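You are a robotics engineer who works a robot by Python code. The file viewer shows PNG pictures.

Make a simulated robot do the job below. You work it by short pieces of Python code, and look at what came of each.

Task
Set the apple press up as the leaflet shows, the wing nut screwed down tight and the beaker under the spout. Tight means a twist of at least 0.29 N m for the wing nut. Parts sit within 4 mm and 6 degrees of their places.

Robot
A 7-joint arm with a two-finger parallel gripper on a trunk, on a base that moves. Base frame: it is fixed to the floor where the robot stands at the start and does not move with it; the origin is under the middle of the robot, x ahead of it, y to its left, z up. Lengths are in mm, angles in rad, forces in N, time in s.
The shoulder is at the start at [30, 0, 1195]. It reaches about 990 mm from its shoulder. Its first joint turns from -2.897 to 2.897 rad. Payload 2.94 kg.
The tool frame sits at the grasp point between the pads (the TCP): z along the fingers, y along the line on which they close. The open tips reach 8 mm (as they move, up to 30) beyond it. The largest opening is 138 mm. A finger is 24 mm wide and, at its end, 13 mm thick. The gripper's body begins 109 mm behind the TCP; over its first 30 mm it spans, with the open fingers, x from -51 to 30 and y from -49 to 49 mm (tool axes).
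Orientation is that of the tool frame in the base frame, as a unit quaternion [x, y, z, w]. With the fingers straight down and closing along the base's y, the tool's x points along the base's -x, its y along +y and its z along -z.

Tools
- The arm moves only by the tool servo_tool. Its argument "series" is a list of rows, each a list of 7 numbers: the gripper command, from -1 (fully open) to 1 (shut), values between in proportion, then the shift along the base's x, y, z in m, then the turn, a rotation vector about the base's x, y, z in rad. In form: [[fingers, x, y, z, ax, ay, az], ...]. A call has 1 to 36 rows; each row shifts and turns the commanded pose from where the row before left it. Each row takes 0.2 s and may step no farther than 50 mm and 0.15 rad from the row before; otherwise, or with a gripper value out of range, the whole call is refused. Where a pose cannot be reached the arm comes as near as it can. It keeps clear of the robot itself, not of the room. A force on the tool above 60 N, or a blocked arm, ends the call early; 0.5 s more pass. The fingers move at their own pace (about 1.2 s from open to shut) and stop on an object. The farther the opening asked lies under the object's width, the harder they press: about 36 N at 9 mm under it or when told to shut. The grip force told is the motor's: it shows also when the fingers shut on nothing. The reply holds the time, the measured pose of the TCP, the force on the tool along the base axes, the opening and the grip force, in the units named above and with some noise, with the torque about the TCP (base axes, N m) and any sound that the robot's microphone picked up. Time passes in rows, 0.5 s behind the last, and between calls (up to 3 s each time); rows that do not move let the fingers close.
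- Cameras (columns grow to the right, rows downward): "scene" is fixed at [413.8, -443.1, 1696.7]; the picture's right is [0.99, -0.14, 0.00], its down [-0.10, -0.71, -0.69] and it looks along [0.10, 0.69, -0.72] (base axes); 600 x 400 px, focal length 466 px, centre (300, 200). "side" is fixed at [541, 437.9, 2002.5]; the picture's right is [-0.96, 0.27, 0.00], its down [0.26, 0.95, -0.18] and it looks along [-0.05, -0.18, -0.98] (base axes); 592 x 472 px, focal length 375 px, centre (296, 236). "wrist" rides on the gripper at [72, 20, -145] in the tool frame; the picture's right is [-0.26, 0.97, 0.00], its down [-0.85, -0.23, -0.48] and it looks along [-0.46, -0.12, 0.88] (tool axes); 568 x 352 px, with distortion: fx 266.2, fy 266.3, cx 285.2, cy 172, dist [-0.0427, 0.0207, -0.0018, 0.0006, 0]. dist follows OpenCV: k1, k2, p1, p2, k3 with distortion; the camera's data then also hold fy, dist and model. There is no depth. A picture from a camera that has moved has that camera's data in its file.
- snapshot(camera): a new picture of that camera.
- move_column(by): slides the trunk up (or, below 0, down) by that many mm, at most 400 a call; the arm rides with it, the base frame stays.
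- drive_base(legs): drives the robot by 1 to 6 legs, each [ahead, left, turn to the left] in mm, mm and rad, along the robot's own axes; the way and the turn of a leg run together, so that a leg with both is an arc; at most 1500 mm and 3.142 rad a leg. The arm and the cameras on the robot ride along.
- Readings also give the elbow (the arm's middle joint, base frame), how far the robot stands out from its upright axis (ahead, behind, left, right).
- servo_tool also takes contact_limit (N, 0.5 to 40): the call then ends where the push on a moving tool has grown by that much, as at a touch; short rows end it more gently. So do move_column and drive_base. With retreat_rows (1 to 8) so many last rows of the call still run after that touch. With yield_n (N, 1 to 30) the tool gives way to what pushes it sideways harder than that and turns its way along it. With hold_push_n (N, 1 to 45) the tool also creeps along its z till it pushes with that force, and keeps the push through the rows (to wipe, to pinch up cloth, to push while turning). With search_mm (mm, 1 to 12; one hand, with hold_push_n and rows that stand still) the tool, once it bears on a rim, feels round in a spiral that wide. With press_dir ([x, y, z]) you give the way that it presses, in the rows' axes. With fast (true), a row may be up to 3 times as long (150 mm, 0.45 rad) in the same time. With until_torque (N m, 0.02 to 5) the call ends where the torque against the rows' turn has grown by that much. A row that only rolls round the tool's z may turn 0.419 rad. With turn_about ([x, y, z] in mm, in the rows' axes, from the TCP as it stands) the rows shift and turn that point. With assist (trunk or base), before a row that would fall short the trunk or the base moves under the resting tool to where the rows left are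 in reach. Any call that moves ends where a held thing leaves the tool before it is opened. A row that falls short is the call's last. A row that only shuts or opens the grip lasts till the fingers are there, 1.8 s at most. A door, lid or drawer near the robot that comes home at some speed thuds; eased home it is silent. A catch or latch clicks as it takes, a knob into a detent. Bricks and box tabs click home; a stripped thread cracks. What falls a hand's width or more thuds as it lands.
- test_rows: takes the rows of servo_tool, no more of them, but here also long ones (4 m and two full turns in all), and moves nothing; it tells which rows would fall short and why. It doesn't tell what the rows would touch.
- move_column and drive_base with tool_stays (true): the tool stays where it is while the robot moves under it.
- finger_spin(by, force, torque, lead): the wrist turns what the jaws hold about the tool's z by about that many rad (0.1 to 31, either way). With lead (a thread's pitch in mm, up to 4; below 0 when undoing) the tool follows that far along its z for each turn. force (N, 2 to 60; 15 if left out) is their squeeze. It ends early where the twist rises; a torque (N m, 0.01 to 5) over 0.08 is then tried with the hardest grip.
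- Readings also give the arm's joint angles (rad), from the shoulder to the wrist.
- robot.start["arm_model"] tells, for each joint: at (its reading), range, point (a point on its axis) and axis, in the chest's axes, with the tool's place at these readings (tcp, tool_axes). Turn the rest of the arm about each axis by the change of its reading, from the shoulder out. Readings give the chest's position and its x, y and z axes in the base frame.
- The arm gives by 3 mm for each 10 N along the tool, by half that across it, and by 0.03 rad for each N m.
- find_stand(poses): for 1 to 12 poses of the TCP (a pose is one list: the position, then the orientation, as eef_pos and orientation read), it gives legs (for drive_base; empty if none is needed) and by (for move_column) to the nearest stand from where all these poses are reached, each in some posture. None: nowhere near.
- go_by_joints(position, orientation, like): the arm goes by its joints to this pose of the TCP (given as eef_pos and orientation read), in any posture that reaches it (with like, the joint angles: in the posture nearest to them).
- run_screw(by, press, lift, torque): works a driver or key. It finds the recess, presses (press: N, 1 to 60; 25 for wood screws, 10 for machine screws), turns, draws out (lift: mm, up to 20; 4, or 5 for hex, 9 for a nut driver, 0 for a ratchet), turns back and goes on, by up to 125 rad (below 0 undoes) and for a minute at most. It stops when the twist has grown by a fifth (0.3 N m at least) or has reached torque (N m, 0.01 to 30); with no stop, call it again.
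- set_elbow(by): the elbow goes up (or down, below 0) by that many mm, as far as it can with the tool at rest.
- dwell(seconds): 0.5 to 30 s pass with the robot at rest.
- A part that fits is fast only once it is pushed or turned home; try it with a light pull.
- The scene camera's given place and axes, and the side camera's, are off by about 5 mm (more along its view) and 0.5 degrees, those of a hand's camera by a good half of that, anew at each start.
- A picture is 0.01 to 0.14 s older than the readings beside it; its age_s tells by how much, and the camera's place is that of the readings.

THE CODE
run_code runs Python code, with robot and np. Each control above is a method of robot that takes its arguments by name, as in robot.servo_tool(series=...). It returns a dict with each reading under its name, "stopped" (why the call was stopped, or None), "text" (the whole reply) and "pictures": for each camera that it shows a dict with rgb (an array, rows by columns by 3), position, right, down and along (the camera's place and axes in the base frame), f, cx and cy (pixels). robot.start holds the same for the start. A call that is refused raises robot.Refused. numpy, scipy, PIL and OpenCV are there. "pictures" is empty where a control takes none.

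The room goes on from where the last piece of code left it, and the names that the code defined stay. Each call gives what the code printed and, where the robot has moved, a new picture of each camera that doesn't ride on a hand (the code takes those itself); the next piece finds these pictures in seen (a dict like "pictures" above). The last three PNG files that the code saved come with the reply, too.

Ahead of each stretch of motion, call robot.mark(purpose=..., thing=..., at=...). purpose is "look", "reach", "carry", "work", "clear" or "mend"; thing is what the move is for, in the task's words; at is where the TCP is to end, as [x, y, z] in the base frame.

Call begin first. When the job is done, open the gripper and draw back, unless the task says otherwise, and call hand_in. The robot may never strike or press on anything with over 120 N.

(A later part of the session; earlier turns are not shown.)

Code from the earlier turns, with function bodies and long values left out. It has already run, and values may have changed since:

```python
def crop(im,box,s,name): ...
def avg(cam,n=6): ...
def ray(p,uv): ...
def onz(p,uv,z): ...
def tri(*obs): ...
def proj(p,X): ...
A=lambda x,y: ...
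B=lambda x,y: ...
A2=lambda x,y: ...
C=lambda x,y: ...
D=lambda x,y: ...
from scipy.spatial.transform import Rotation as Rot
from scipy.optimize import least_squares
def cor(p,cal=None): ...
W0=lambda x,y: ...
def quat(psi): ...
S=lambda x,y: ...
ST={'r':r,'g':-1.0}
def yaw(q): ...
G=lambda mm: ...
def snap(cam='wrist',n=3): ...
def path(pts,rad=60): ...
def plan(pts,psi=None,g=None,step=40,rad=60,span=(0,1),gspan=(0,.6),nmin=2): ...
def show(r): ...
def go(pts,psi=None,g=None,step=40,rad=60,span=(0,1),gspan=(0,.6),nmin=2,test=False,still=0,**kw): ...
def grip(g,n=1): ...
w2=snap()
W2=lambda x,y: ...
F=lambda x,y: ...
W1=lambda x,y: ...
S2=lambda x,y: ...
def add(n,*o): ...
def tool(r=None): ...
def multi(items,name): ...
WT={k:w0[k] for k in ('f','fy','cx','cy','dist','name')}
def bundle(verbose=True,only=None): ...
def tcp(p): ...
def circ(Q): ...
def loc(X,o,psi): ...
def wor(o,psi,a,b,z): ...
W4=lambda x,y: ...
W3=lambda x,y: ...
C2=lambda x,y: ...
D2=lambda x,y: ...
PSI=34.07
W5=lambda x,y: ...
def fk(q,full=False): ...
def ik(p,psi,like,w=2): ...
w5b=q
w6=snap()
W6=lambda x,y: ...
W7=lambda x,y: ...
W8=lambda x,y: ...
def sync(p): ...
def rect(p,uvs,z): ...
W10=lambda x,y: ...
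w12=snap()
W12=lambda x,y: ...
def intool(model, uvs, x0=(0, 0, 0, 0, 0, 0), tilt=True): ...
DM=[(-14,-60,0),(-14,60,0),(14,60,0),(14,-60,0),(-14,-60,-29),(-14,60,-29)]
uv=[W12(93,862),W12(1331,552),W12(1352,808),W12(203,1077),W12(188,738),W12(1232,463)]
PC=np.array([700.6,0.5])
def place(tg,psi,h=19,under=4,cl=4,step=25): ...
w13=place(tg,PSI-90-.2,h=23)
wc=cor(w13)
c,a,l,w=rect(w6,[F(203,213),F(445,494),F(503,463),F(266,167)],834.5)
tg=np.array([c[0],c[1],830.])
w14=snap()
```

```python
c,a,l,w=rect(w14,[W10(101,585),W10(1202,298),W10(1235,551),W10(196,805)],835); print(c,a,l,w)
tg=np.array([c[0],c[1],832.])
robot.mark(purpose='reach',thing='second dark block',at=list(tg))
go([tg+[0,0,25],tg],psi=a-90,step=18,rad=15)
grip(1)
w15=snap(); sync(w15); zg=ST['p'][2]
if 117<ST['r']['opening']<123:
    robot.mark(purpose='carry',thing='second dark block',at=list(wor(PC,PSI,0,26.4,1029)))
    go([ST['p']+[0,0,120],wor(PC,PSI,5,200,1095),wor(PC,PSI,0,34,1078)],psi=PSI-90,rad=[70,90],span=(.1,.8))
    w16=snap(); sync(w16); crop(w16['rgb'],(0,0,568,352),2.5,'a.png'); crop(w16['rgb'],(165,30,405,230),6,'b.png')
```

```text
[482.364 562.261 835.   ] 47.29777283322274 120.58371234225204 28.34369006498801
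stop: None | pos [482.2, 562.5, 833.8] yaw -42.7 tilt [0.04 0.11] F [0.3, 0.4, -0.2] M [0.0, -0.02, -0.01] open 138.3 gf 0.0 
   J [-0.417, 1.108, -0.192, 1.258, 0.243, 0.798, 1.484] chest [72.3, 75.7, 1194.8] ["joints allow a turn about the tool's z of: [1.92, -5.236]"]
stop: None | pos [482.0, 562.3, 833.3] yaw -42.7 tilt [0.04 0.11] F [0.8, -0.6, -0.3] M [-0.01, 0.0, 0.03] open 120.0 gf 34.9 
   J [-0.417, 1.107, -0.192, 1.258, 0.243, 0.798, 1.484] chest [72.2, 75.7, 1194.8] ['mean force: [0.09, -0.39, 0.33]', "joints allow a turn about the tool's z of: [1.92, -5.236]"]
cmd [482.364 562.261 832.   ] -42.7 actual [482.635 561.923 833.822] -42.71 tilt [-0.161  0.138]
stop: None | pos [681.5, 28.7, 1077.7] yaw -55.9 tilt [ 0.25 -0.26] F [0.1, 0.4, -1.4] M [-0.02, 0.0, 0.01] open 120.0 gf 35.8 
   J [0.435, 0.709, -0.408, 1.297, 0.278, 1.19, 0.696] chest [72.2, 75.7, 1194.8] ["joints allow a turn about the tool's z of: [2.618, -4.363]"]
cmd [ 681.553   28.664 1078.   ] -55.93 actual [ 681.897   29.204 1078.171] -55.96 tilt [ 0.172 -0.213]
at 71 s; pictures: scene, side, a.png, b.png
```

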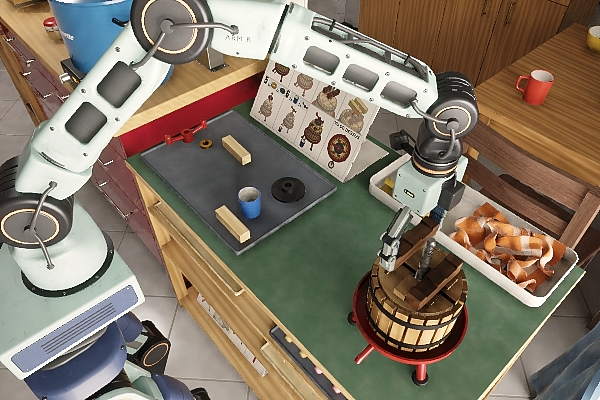

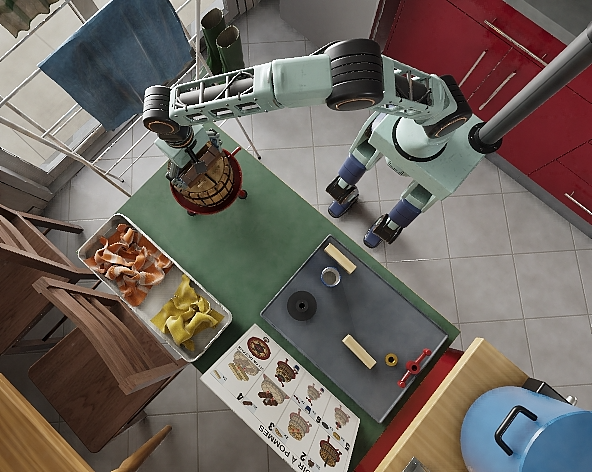

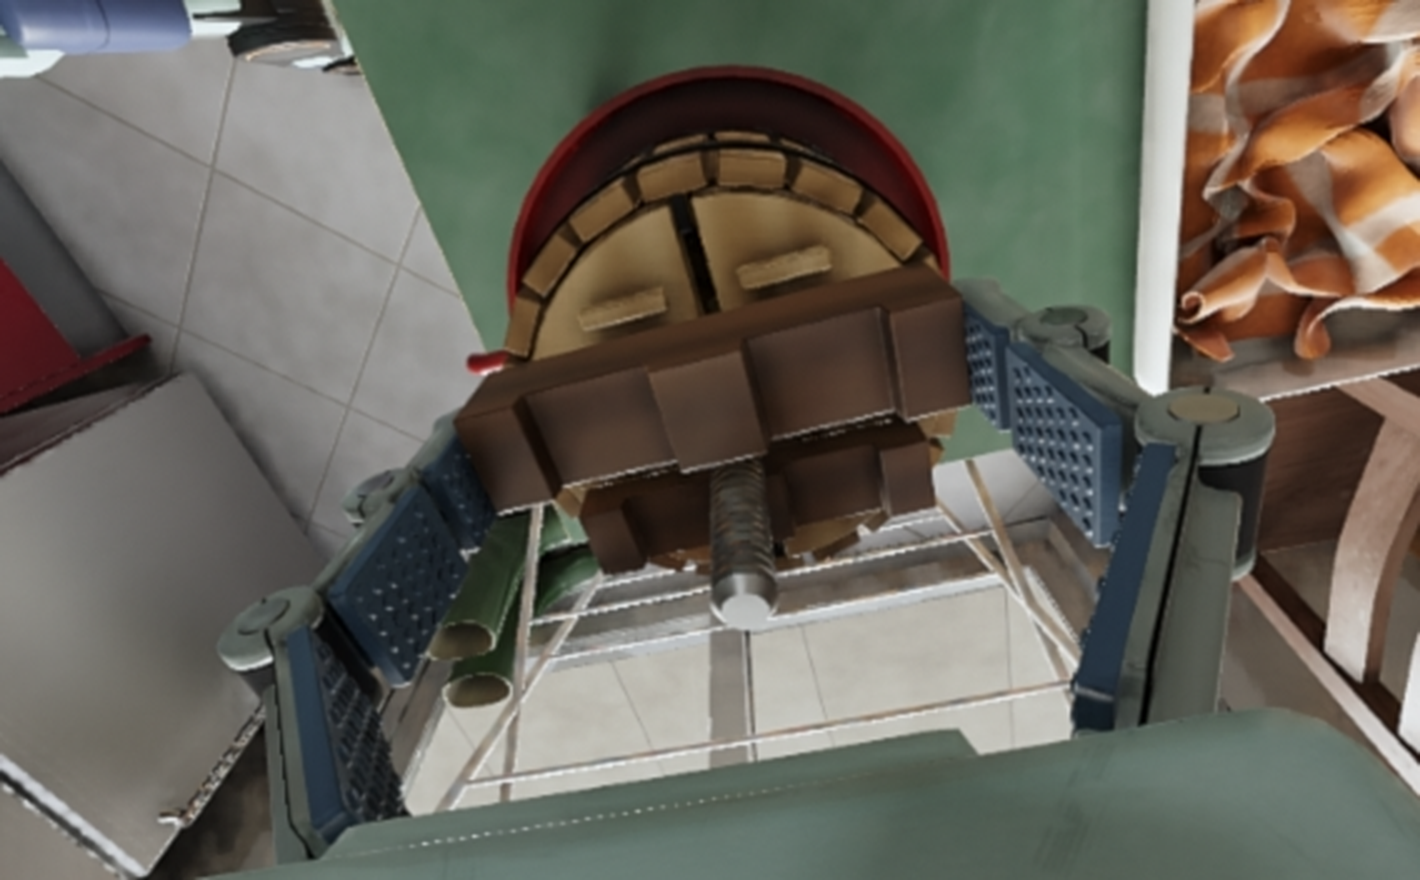

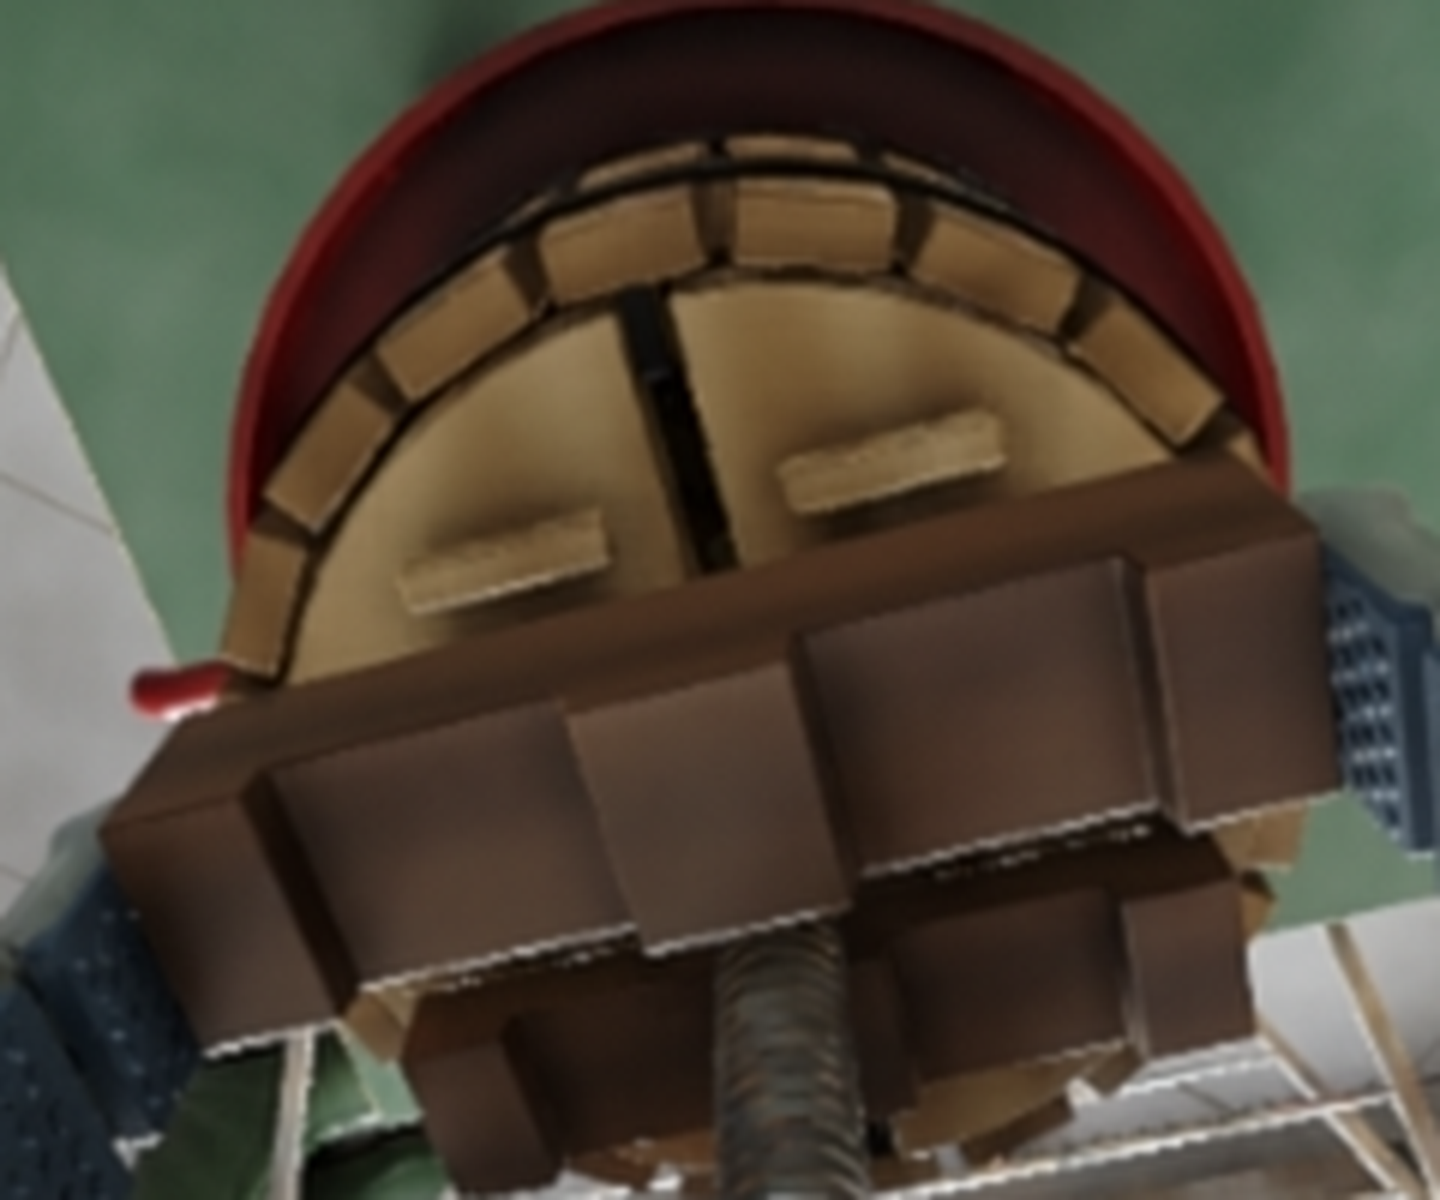

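```python
uv=[W12(100,835),W12(1320,530),W12(1340,790),W12(205,1058),W12(190,718),W12(1228,447)]
x,e=intool(DM,uv); print(x,e,intool(DM,uv,tilt=False))
wc=cor(w16)
print([loc(onz(wc,W12(*k),1009),PC,PSI) for k in [(411,617),(612,565),(794,517),(1008,461)]])
for a,b in [((411,617),(455,154)),((612,565),(577,114)),((794,517),(686,82)),((1008,461),(819,40))]:
    X,e=tri((wc,W12(*a)),(cor(w13),F(*b))); print(loc(X,PC,PSI),X[2],e)
print('top',loc(onz(wc,F(745,612),1107.7),PC,PSI),loc(onz(cor(w13),F(640,521),1107.7),PC,PSI))
tg=wor(PC,PSI,0.2,26.5+x[0],zg+197.4)
robot.mark(purpose='carry',thing='second dark block',at=list(tg))
w17=place(tg,PSI-90-.1,h=23,step=14)
crop(w17['rgb'],(0,0,568,352),2.5,'a.png')
```

```text
[-1.431  0.206  1.203 -0.276 -0.267  0.03 ] 1.194281577142334 (array([-1.421,  0.07 ,  1.262, -0.   , -0.   ,  0.147]), np.float64(1.251961578253912))
[array([-41.371,  41.697]), array([-12.136,  41.58 ]), array([13.527, 41.641]), array([42.812, 41.699])]
[-41.706  41.367] 1007.9298211334175 [0.020804365941699054, 0.020804365941691577]
[-11.837  41.597] 1008.868382911304 [0.31814680356385183, 0.31814680356377206]
[13.527 41.296] 1007.8529913396183 [0.036698426178905355, 0.036698426178851544]
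[42.97  41.585] 1008.6880508297037 [0.1244492174558307, 0.1244492174558072]
top [-0.539 -0.735] [-0.6   -1.421]
stop: None | pos [686.1, 20.9, 1054.6] yaw -55.9 tilt [ 0.2  -0.11] F [0.1, -0.4, -0.8] M [-0.04, 0.02, -0.01] open 120.0 gf 35.6 
   J [0.456, 0.747, -0.4, 1.299, 0.29, 1.15, 0.677] chest [72.2, 75.6, 1194.8] ["joints allow a turn about the tool's z of: [2.618, -4.363]"]
cmd [ 686.722   21.378 1054.222] -56.03 actual [ 686.098   21.337 1054.716] -55.97 tilt [ 0.147 -0.141]
err [-0.54   0.315]
stop: stopped in row 12: the force on the tool changed by as much as was asked; the commanded pose now lies on the row's line, as far along as the tool got | pos [687.9, 21.3, 1031.3] yaw -55.9 tilt [ 0.25 -0.26] F [0.2, 0.5, 0.3] M [0.02, -0.01, -0.02] open 120.0 gf 35.8 
   J [0.457, 0.773, -0.391, 1.319, 0.3, 1.103, 0.672] chest [72.2, 75.7, 1194.8] ["joints allow a turn about the tool's z of: [2.618, -4.363]", "stopped in row 12: the force on the tool changed by as much as was asked; the commanded pose now lies on the row's line, as far along as the tool got"]
cmd [ 687.9   21.3 1031.3] -55.95 actual [ 687.946   21.328 1031.59 ] -55.97 tilt [ 0.254 -0.149]
end [ 0.986 -0.727] 0.3672053804157258
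at 74 s; pictures: scene, side, a.png
```

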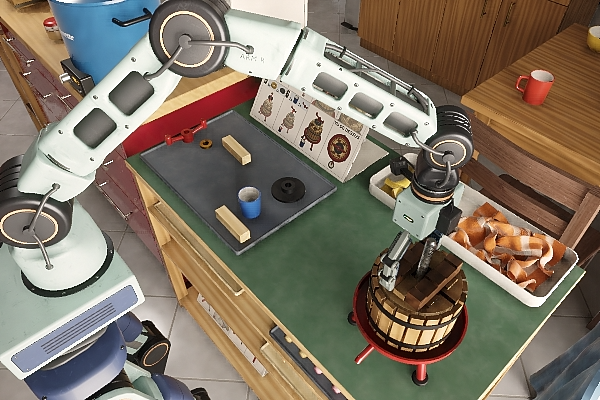

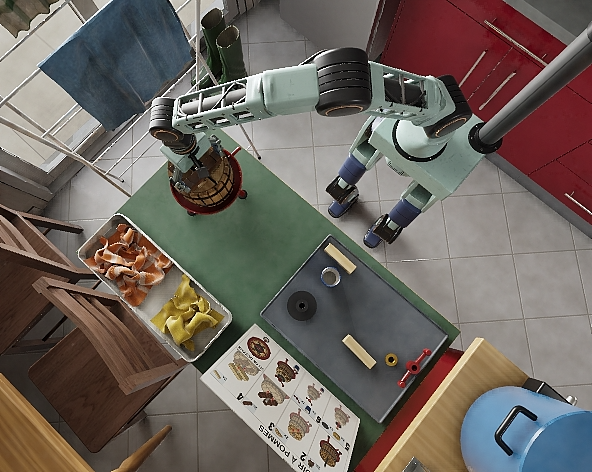

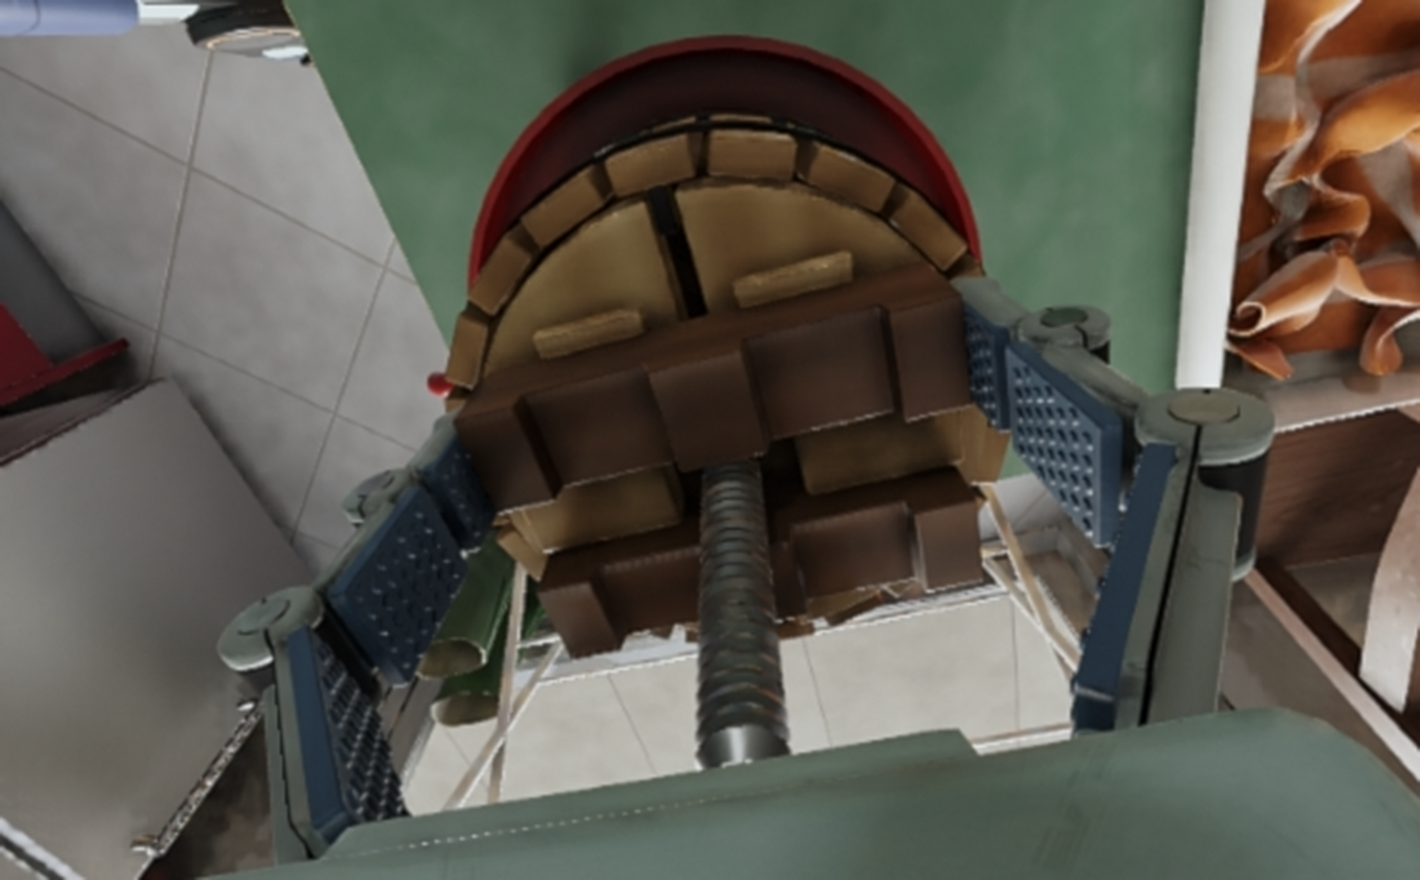

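```python
for uv in ([F(540,583),F(979,497),F(983,579),F(571,660)],[F(454,423),F(962,296),F(971,404),F(498,516)]):
    c,a,l,w=rect(w17,uv,1032.5); print(loc(c,PC,PSI),a,l,w)
c,a,l,w=rect(w2,[F(63,230),F(315,120),F(358,203),F(118,299)],834.5); print(c,a,l,w)
print(rect(w5b,[F(401,54),F(583,4),F(594,59),F(419,105)],834.5))
robot.mark(purpose='clear',thing='second dark block',at=list(ST['p']+[0,0,55]))
grip(G(135))
tg=np.array([c[0],c[1],835.])
robot.mark(purpose='reach',thing='first light block',at=list(tg))
go([wor(PC,PSI,0,28,1095),wor(PC,PSI,-20,160,1090),tg+[0,0,150],tg+[0,0,60]],psi=a-90,g=G(132),span=(.3,.9),rad=[35,60,60])
w18=snap(); sync(w18); crop(w18['rgb'],(0,0,568,352),2.5,'a.png'); crop(w18['rgb'],(190,60,390,190),7,'b.png')
```

```text
[  0.851 -28.612] 33.36710673659869 120.19983878624143 29.315666321802585
[ 1.068 25.519] 34.24596332545986 120.91419434258613 27.563291550525562
[365.943 334.596 834.5  ] 121.29873210583436 108.12021485596435 27.56723789023702
(array([365.932, 334.491, 834.5  ]), np.float64(121.3913143944438), np.float64(110.0464470467875), np.float64(27.462221528780457))
stop: None | pos [687.8, 21.3, 1031.3] yaw -55.9 tilt [ 0.25 -0.26] F [0.1, 0.1, 0.6] M [0.0, 0.02, 0.02] open 134.7 gf 0.1 
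   J [0.457, 0.773, -0.391, 1.319, 0.3, 1.101, 0.67] chest [72.3, 75.7, 1194.8] ['mean force: [-0.1, 0.29, -0.02]', "joints allow a turn about the tool's z of: [2.618, -4.363]"]
stop: None | pos [364.9, 334.6, 894.1] yaw 31.2 tilt [ 0.17 -0.19] F [-0.5, -0.3, 0.4] M [0.01, 0.04, 0.01] open 131.7 gf 0.1 
   J [-0.161, 0.539, 0.005, 2.271, -0.021, 0.33, 0.22] chest [72.2, 75.6, 1194.8] ["joints allow a turn about the tool's z of: [3.84, -4.189]"]
cmd [365.943 334.596 895.   ] 31.3 actual [363.785 334.954 894.208] 31.12 tilt [ 0.212 -0.121]
at 79 s; pictures: scene, side, a.png, b.png
```

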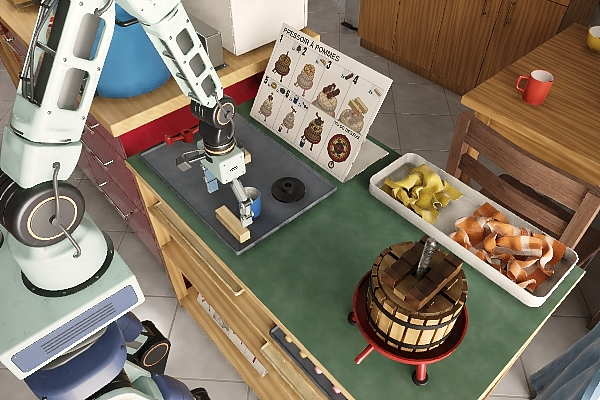

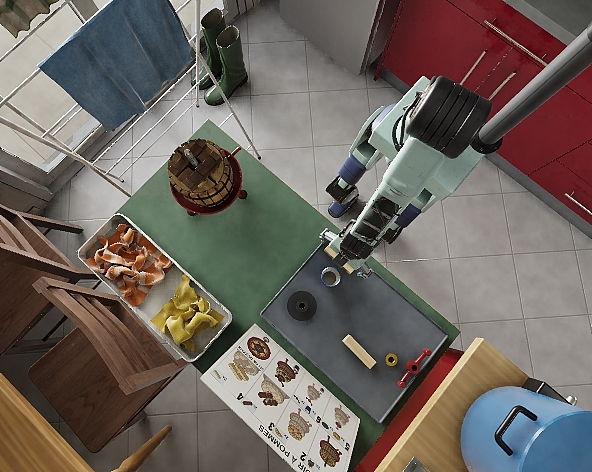

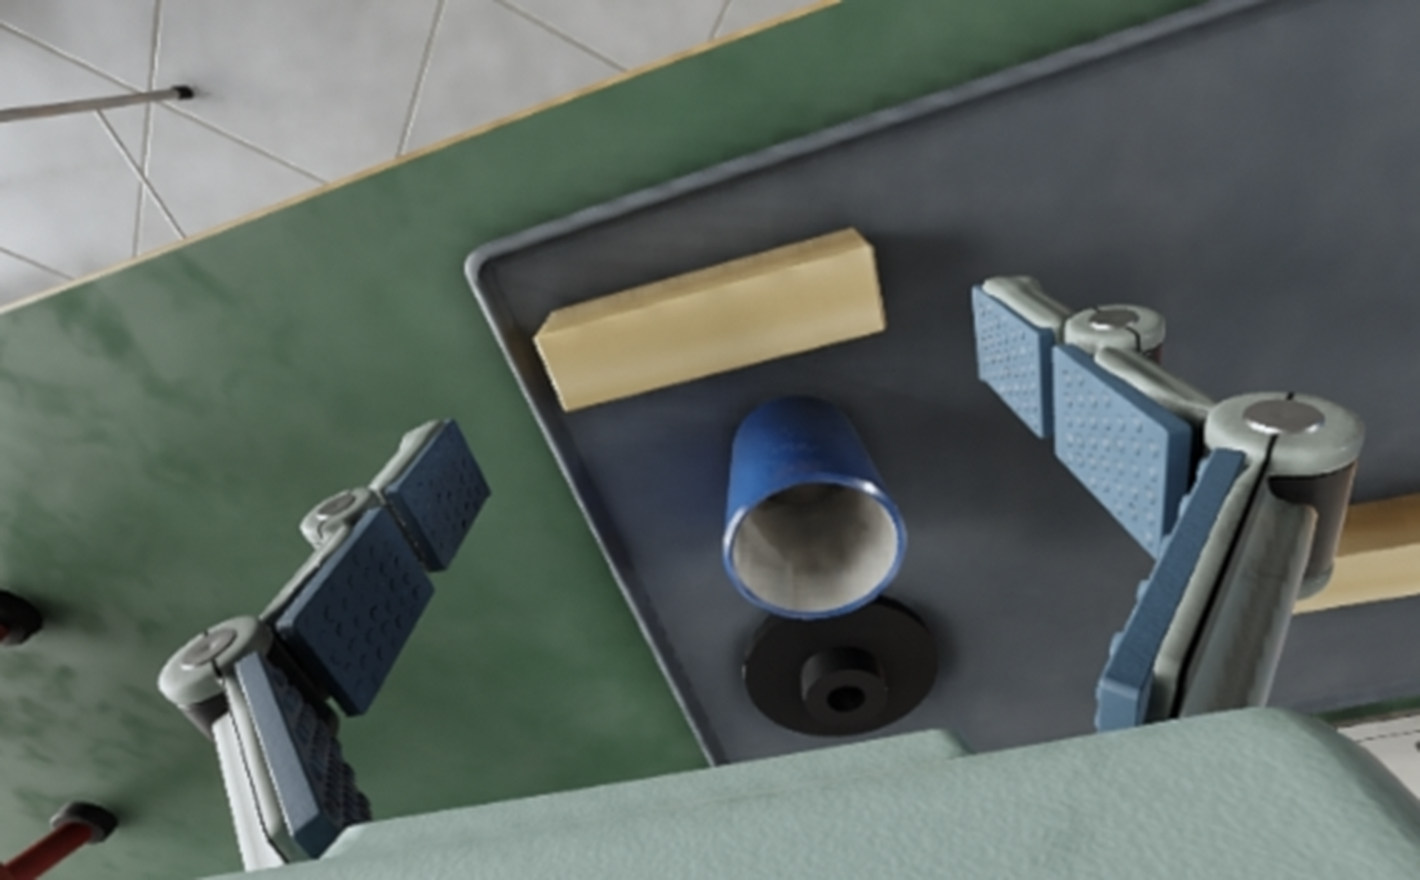

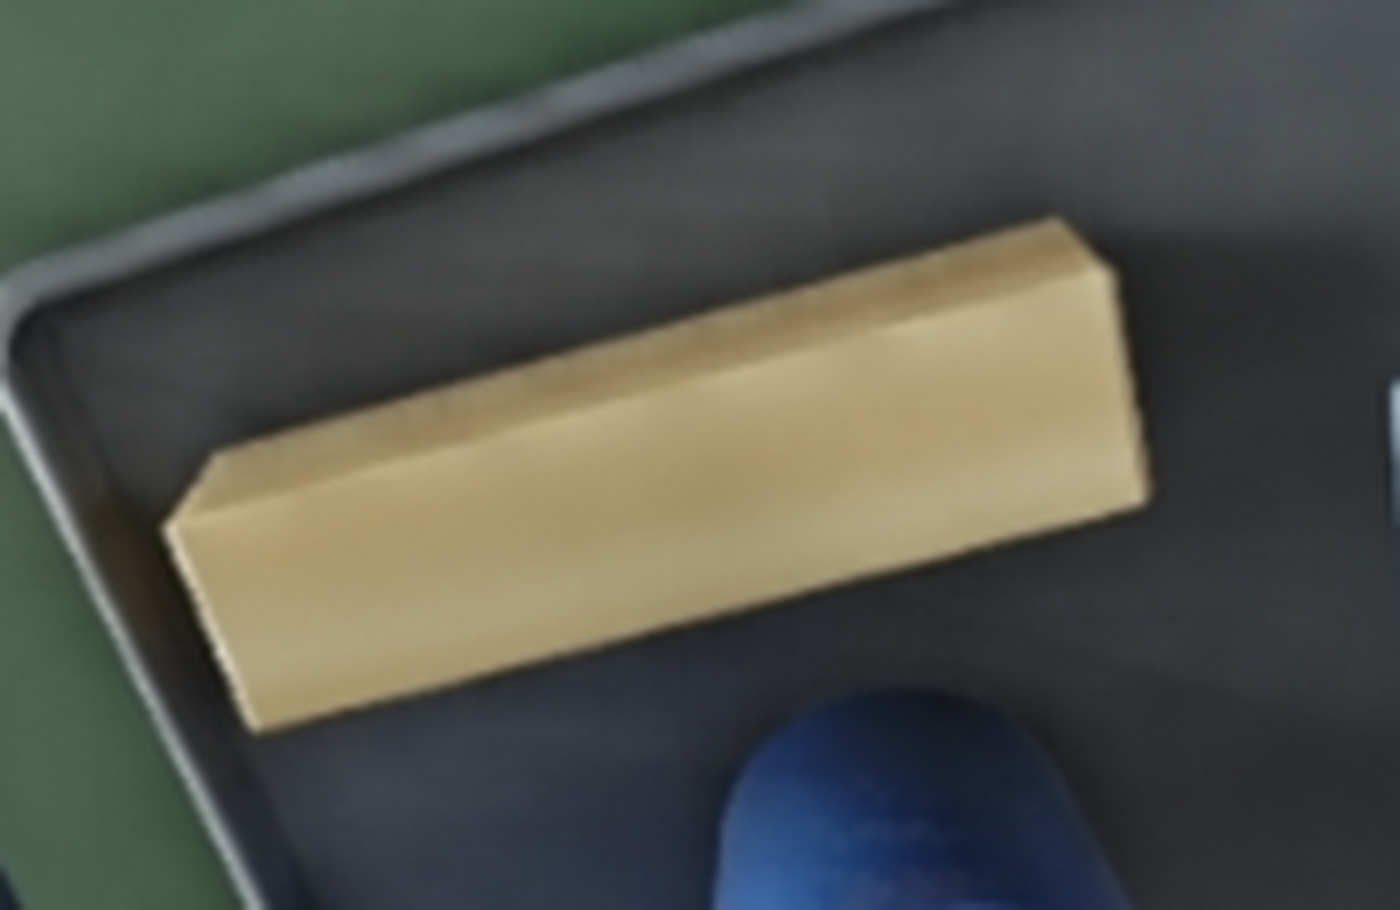

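```python
uv=[W10(162,526),W10(1117,268),W10(1151,499),W10(252,736)]
for z in (831,833,835): print(rect(w18,uv,z))
print(np.linalg.norm(onz(cor(w18),W10(217,453),806.3)-onz(cor(w18),W10(1058,216),806.3)))
c,a,l,w=rect(w18,uv,833)
tg=np.array([c[0],c[1],835.])
robot.mark(purpose='reach',thing='first light block',at=list(tg))
go([tg+[0,0,28],tg],psi=a-90,step=18,rad=15)
grip(1)
w19=snap(); sync(w19); zg=ST['p'][2]
if 103<ST['r']['opening']<114:
    robot.mark(purpose='carry',thing='first light block',at=list(wor(PC,PSI,28,0,1056)))
    go([ST['p']+[0,0,170],wor(PC,PSI,42,175,1110),wor(PC,PSI,38,0,1097)],psi=PSI,rad=[75,80],span=(.1,.8))
    w20=snap(); sync(w20); crop(w20['rgb'],(0,0,568,352),2.5,'a.png'); crop(w20['rgb'],(165,10,405,210),6,'b.png')
```

```text
(array([365.133, 334.63 , 831.   ]), np.float64(121.82696377160413), np.float64(111.69453014015554), np.float64(27.88635533056544))
(array([364.419, 334.447, 833.   ]), np.float64(121.82696377160413), np.float64(110.60194712494784), np.float64(27.613574218079528))
(array([363.706, 334.265, 835.   ]), np.float64(121.8269637716041), np.float64(109.50936410974022), np.float64(27.340793105593658))
108.86747693554592
stop: None | pos [364.2, 333.6, 834.5] yaw 32.0 tilt [ 0.06 -0.22] F [0.0, 0.5, -1.6] M [0.02, 0.0, 0.01] open 131.7 gf 0.1 
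   J [-0.157, 0.717, 0.003, 2.236, -0.03, 0.188, 0.206] chest [72.4, 75.8, 1194.8] ["joints allow a turn about the tool's z of: [4.014, -4.363]"]
stop: None | pos [365.4, 334.1, 835.0] yaw 32.0 tilt [ 0.06 -0.22] F [-0.3, -1.5, -0.1] M [0.03, 0.02, 0.04] open 110.0 gf 35.4 
   J [-0.159, 0.716, 0.002, 2.238, -0.03, 0.188, 0.208] chest [72.3, 75.7, 1194.8] ['mean force: [0.05, -0.04, 0.31]', "joints allow a turn about the tool's z of: [4.014, -4.363]"]
cmd [364.419 334.447 835.   ] 31.83 actual [365.771 334.161 834.793] 32.0 tilt [ 0.177 -0.099]
stop: None | pos [731.7, 22.2, 1097.2] yaw 34.2 tilt [-0.08 -0.14] F [0.1, -0.5, 0.3] M [-0.02, -0.01, 0.0] open 110.0 gf 35.3 
   J [0.632, 0.838, -0.115, 0.955, 0.086, 1.354, -0.747] chest [72.3, 75.7, 1194.8] ["joints allow a turn about the tool's z of: [4.014, -2.443]"]
cmd [ 732.077   21.788 1097.   ] 34.07 actual [ 732.118   22.771 1097.412] 34.16 tilt [-0.109 -0.101]
at 86 s; pictures: scene, side, a.png, b.png
```

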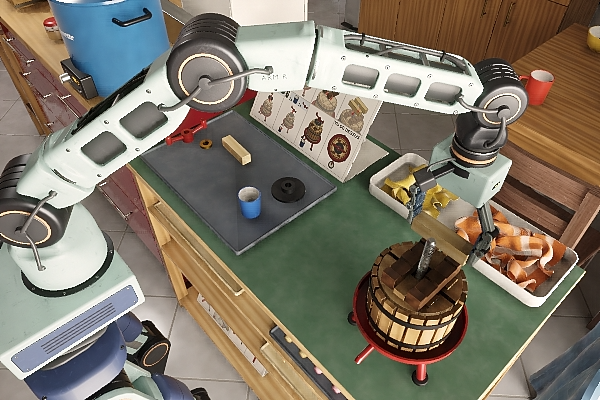

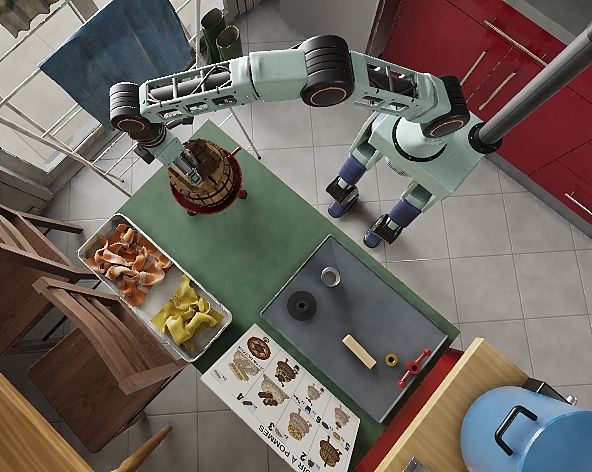

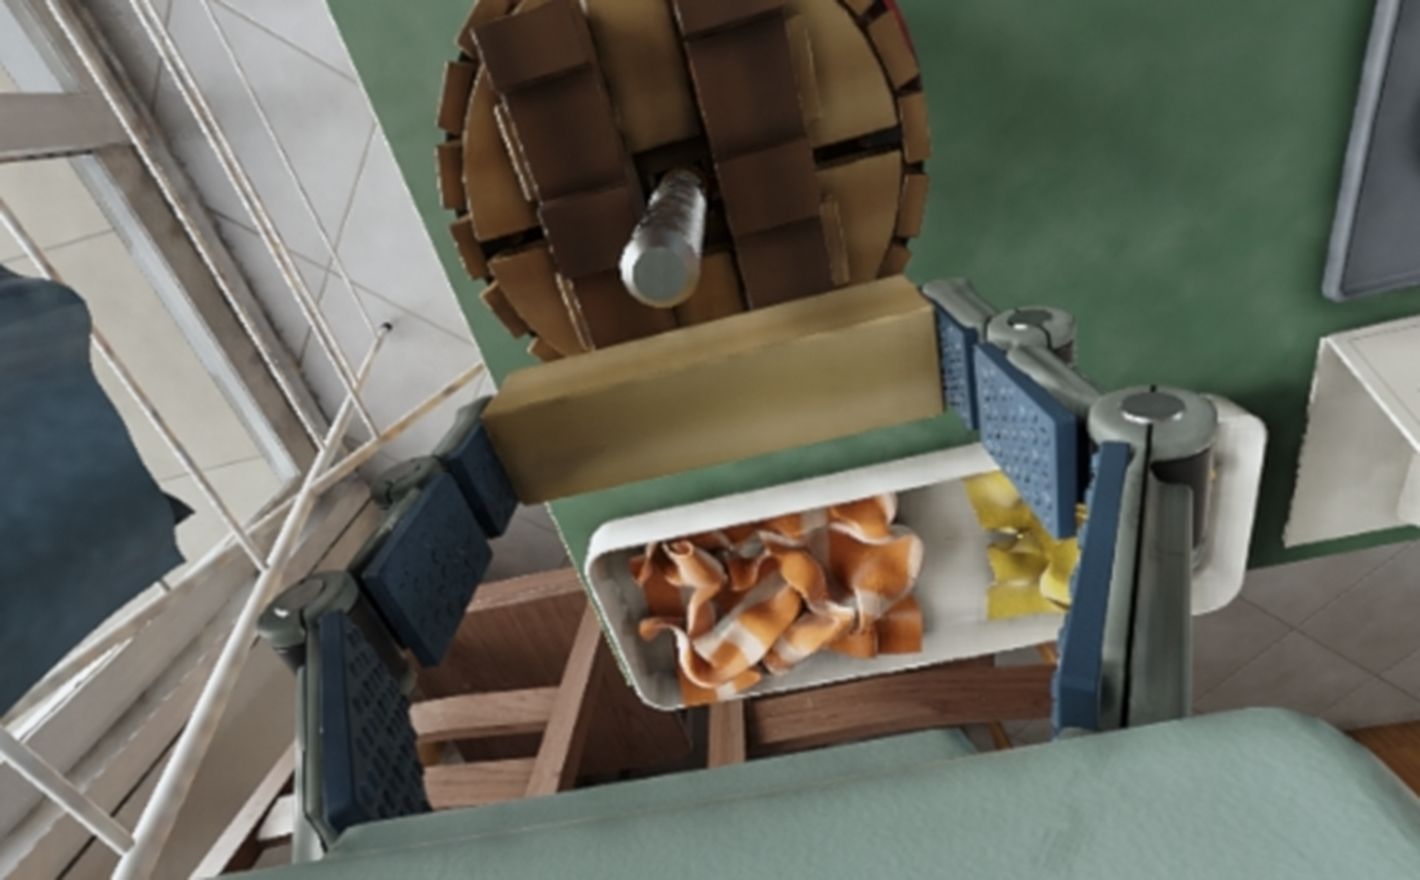

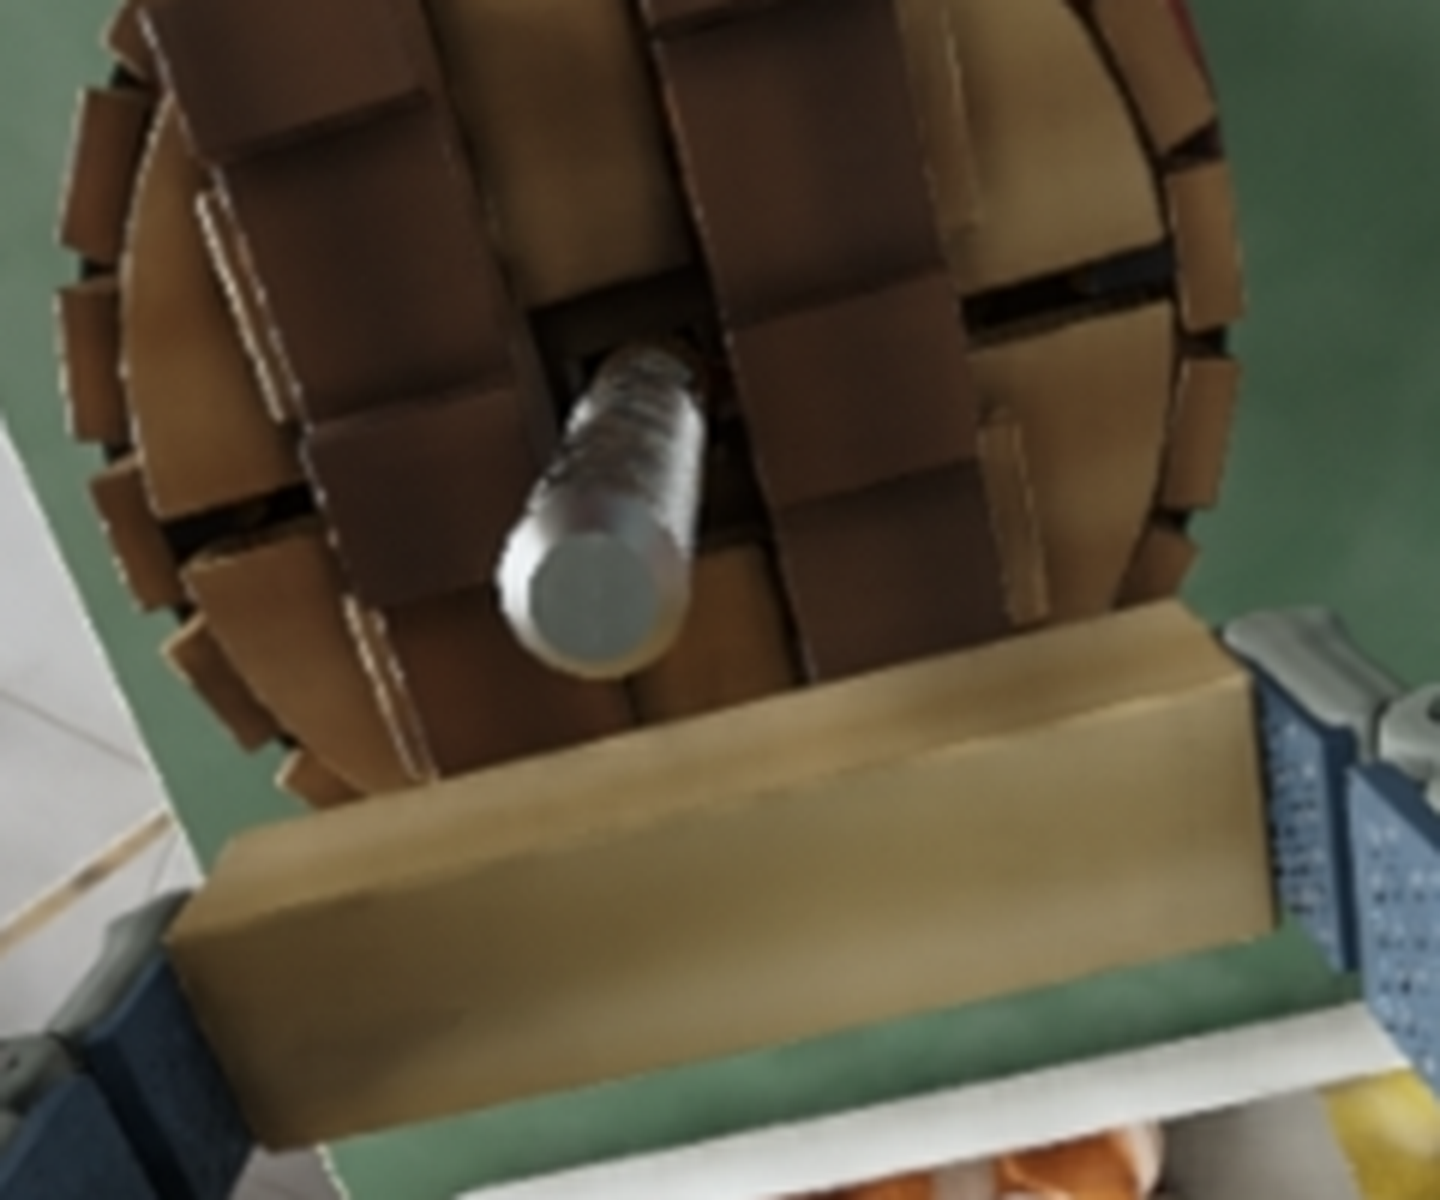

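```python
W20=lambda x,y:(165+x/6,10+y/6)
wc=cor(w20)
print('top',loc(onz(wc,W20(595,597),1107.7),PC,PSI))
for n,k in [('R far',(355,610)),('R far',(495,580)),('L far',(776,510)),('L far',(975,459)),('R near',(305,435)),('R near',(510,387)),('L near',(736,331)),('L near',(946,273)),('R end',(203,163)),('R end',(420,92)),('L end',(655,28))]:
    print(n,loc(onz(wc,W20(*k),1032.5),PC,PSI))
uv=[W20(163,942),W20(1249,670),W20(1275,929),W20(270,1153),W20(235,836),W20(1175,598)]
for h in (24,26):
    LM=[(-14,-55,0),(-14,55,0),(14,55,0),(14,-55,0),(-14,-55,-h),(-14,55,-h)]
    print(intool(LM,uv),intool(LM,uv,tilt=False))
```

```text
top [0.565 0.743]
R far [ 11.798 -41.397]
R far [ 12.829 -22.321]
L far [13.555 15.152]
L far [13.811 40.845]
R near [-10.694 -39.516]
R near [ -9.416 -12.898]
L near [-8.483 15.65 ]
L near [-8.373 41.559]
R end [-42.531 -39.709]
R end [-42.75  -12.742]
L end [-41.874  14.962]
(array([ 0.834, -0.43 , -3.835,  0.473,  0.991,  0.076]), np.float64(1.1425365612234373)) (array([ 0.756, -0.245, -3.902,  0.   ,  0.   , -0.126]), np.float64(1.0068904340616882))
(array([ 0.848, -0.276, -3.561,  0.035,  0.275, -0.106]), np.float64(0.5547983172197348)) (array([ 0.809, -0.262, -3.547,  0.   ,  0.   , -0.12 ]), np.float64(0.6490457470362117))
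at 86 s; pictures: none, as the robot has not moved
```

```python
LM=[(-14,-55,0),(-14,55,0),(14,55,0),(14,-55,0),(-14,-55,-26),(-14,55,-26)]
tg=wor(PC,PSI,27.9,0.2,zg+221.3)
robot.mark(purpose='carry',thing='first light block',at=list(tg))
w21=place(tg,PSI-.2,h=15,step=12)
crop(w21['rgb'],(0,0,568,352),2.5,'a.png')
```

```text
stop: None | pos [723.9, 15.7, 1071.2] yaw 33.7 tilt [-0.04 -0.25] F [0.3, -0.7, -1.0] M [0.03, 0.0, 0.03] open 110.0 gf 35.1 
   J [0.639, 0.824, -0.115, 1.058, 0.086, 1.265, -0.756] chest [72.4, 75.7, 1194.8] ["joints allow a turn about the tool's z of: [4.189, -2.443]"]
cmd [ 723.599   16.295 1071.093] 33.87 actual [ 723.855   15.328 1070.88 ] 33.72 tilt [-0.149 -0.129]
err [-0.33  -0.944]
stop: stopped in row 9: the force on the tool changed by as much as was asked; the commanded pose now lies on the row's line, as far along as the tool got | pos [724.1, 16.8, 1057.0] yaw 33.7 tilt [-0.04 -0.25] F [-0.4, -0.1, 0.0] M [-0.02, -0.04, -0.03] open 110.0 gf 35.9 
   J [0.639, 0.836, -0.113, 1.075, 0.086, 1.236, -0.756] chest [72.2, 75.7, 1194.8] ["joints allow a turn about the tool's z of: [4.189, -2.443]", "stopped in row 9: the force on the tool changed by as much as was asked; the commanded pose now lies on the row's line, as far along as the tool got"]
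cmd [ 724.1   16.8 1057. ] 33.72 actual [ 724.738   16.537 1056.904] 33.73 tilt [-0.082 -0.209]
end [ 1.079 -0.438] 0.8112675100685465
at 90 s; pictures: scene, side, a.png
```

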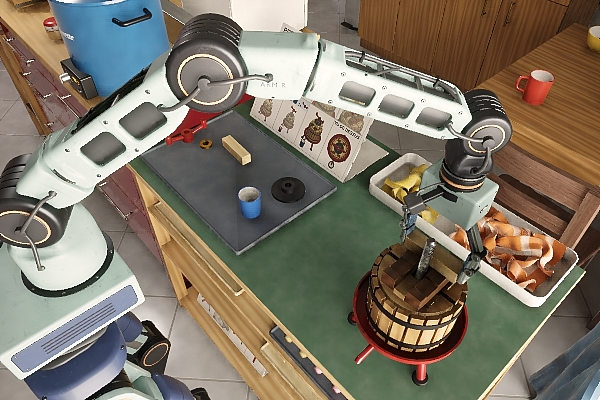

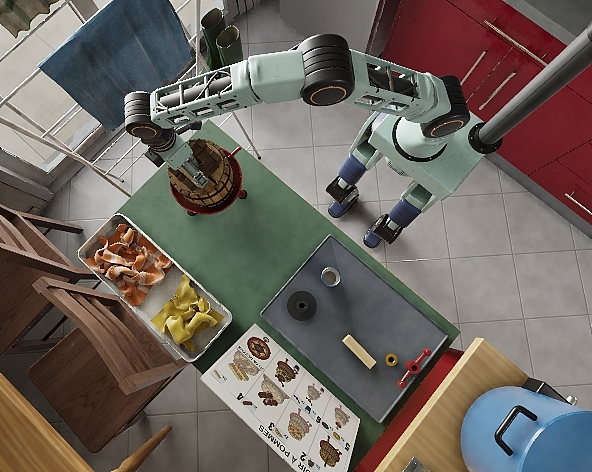

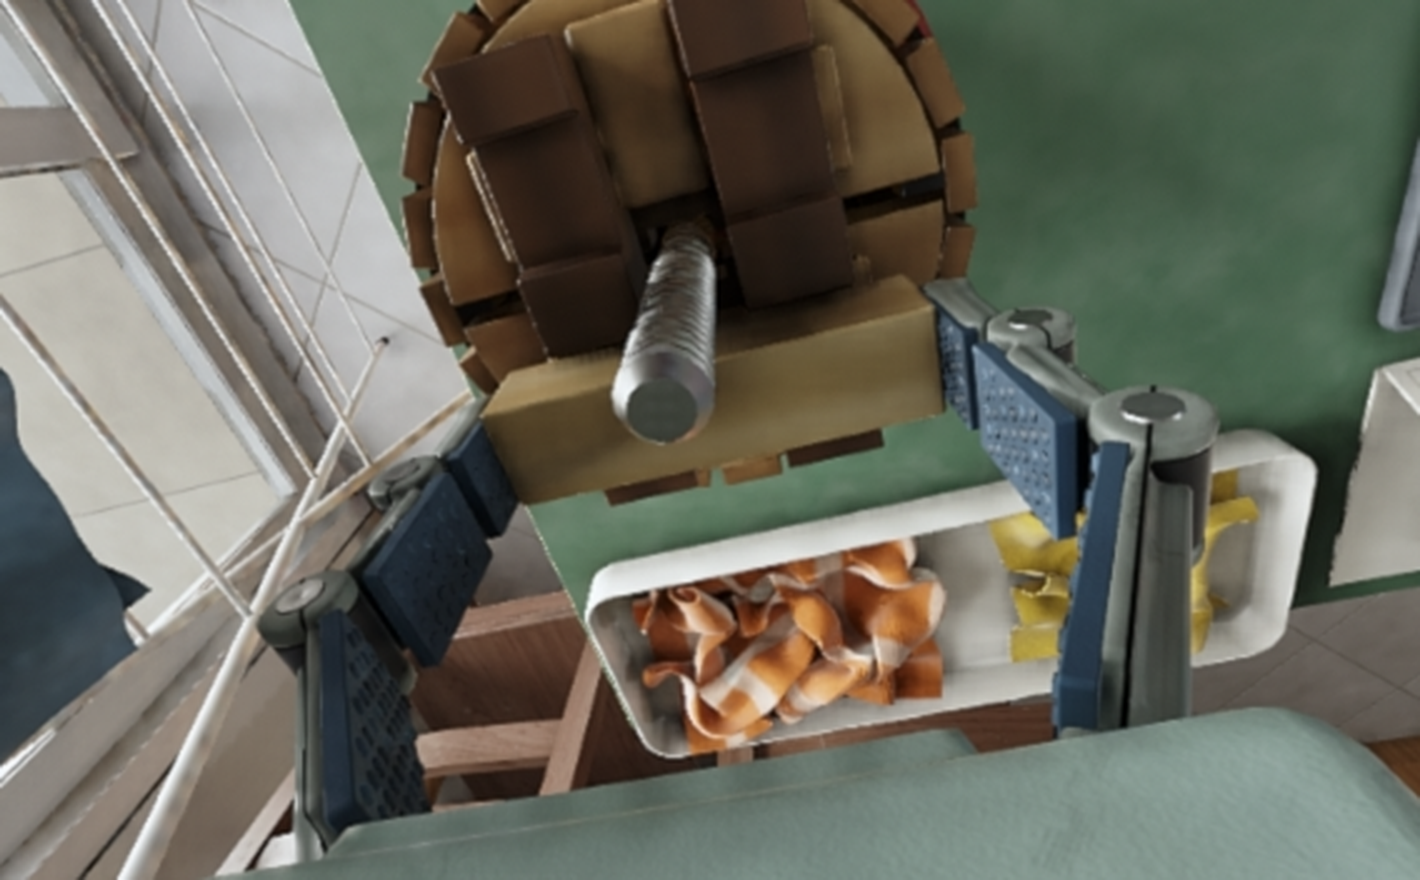

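```python
wc=cor(w21); print('top',loc(onz(wc,F(661,409),1107.7),PC,PSI),loc(tcp(w21)[0],PC,PSI))
for n,k in [('R near',(520,275)),('R near',(621,252)),('L near',(728,226)),('L near',(842,196)),('R end',(464,146)),('R end',(574,110)),('L end',(690,76)),('L end',(811,42))]: print(n,loc(onz(wc,F(*k),1033),PC,PSI))
c,a,l,w=rect(w6,[F(391,117),F(759,35),F(774,139),F(426,212)],832.5); print(c,a,l,w)
robot.mark(purpose='clear',thing='first light block',at=list(ST['p']+[0,0,55]))
grip(G(130))
tg=np.array([c[0],c[1],835.])
robot.mark(purpose='reach',thing='second light block',at=list(tg))
go([wor(PC,PSI,29,0,1090),wor(PC,PSI,48,25,1130),wor(PC,PSI,55,230,1115),tg+[0,0,140],tg+[0,0,55]],psi=a-90,span=(.3,.9),rad=[15,30,90,60])
w22=snap(); sync(w22); crop(w22['rgb'],(0,0,568,352),2.5,'a.png'); crop(w22['rgb'],(190,60,390,190),7,'b.png')
```

```text
top [ 0.925 -0.75 ] [29.359 -0.812]
R near [-10.489 -40.23 ]
R near [ -9.14  -13.747]
L near [-8.22  13.365]
L near [-7.883 41.323]
R end [-42.096 -41.013]
R end [-42.284 -13.663]
L end [-41.85   13.515]
L end [-41.269  40.616]
[390.364 618.23  832.5  ] 119.68215127095822 110.07205365054031 27.607039891894686
stop: None | pos [724.4, 16.5, 1056.7] yaw 33.7 tilt [-0.04 -0.25] F [0.2, 0.0, 0.1] M [-0.01, 0.02, -0.01] open 129.8 gf 0.0 
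   J [0.637, 0.836, -0.113, 1.075, 0.086, 1.234, -0.754] chest [72.3, 75.7, 1194.8] ['mean force: [-0.2, -0.1, 0.11]', "joints allow a turn about the tool's z of: [4.189, -2.443]"]
stop: None | pos [388.0, 617.4, 888.5] yaw 30.3 tilt [0.11 0.03] F [-0.1, 0.8, 0.4] M [0.0, 0.03, -0.02] open 129.8 gf 0.1 
   J [-0.483, 0.977, 0.007, 1.325, -0.01, 0.84, 0.545] chest [72.3, 75.7, 1194.8] ["joints allow a turn about the tool's z of: [2.967, -4.189]"]
cmd [390.364 618.23  890.   ] 29.68 actual [387.997 617.507 888.382] 30.26 tilt [-0.044  0.035]
at 96 s; pictures: scene, side, a.png, b.png
```

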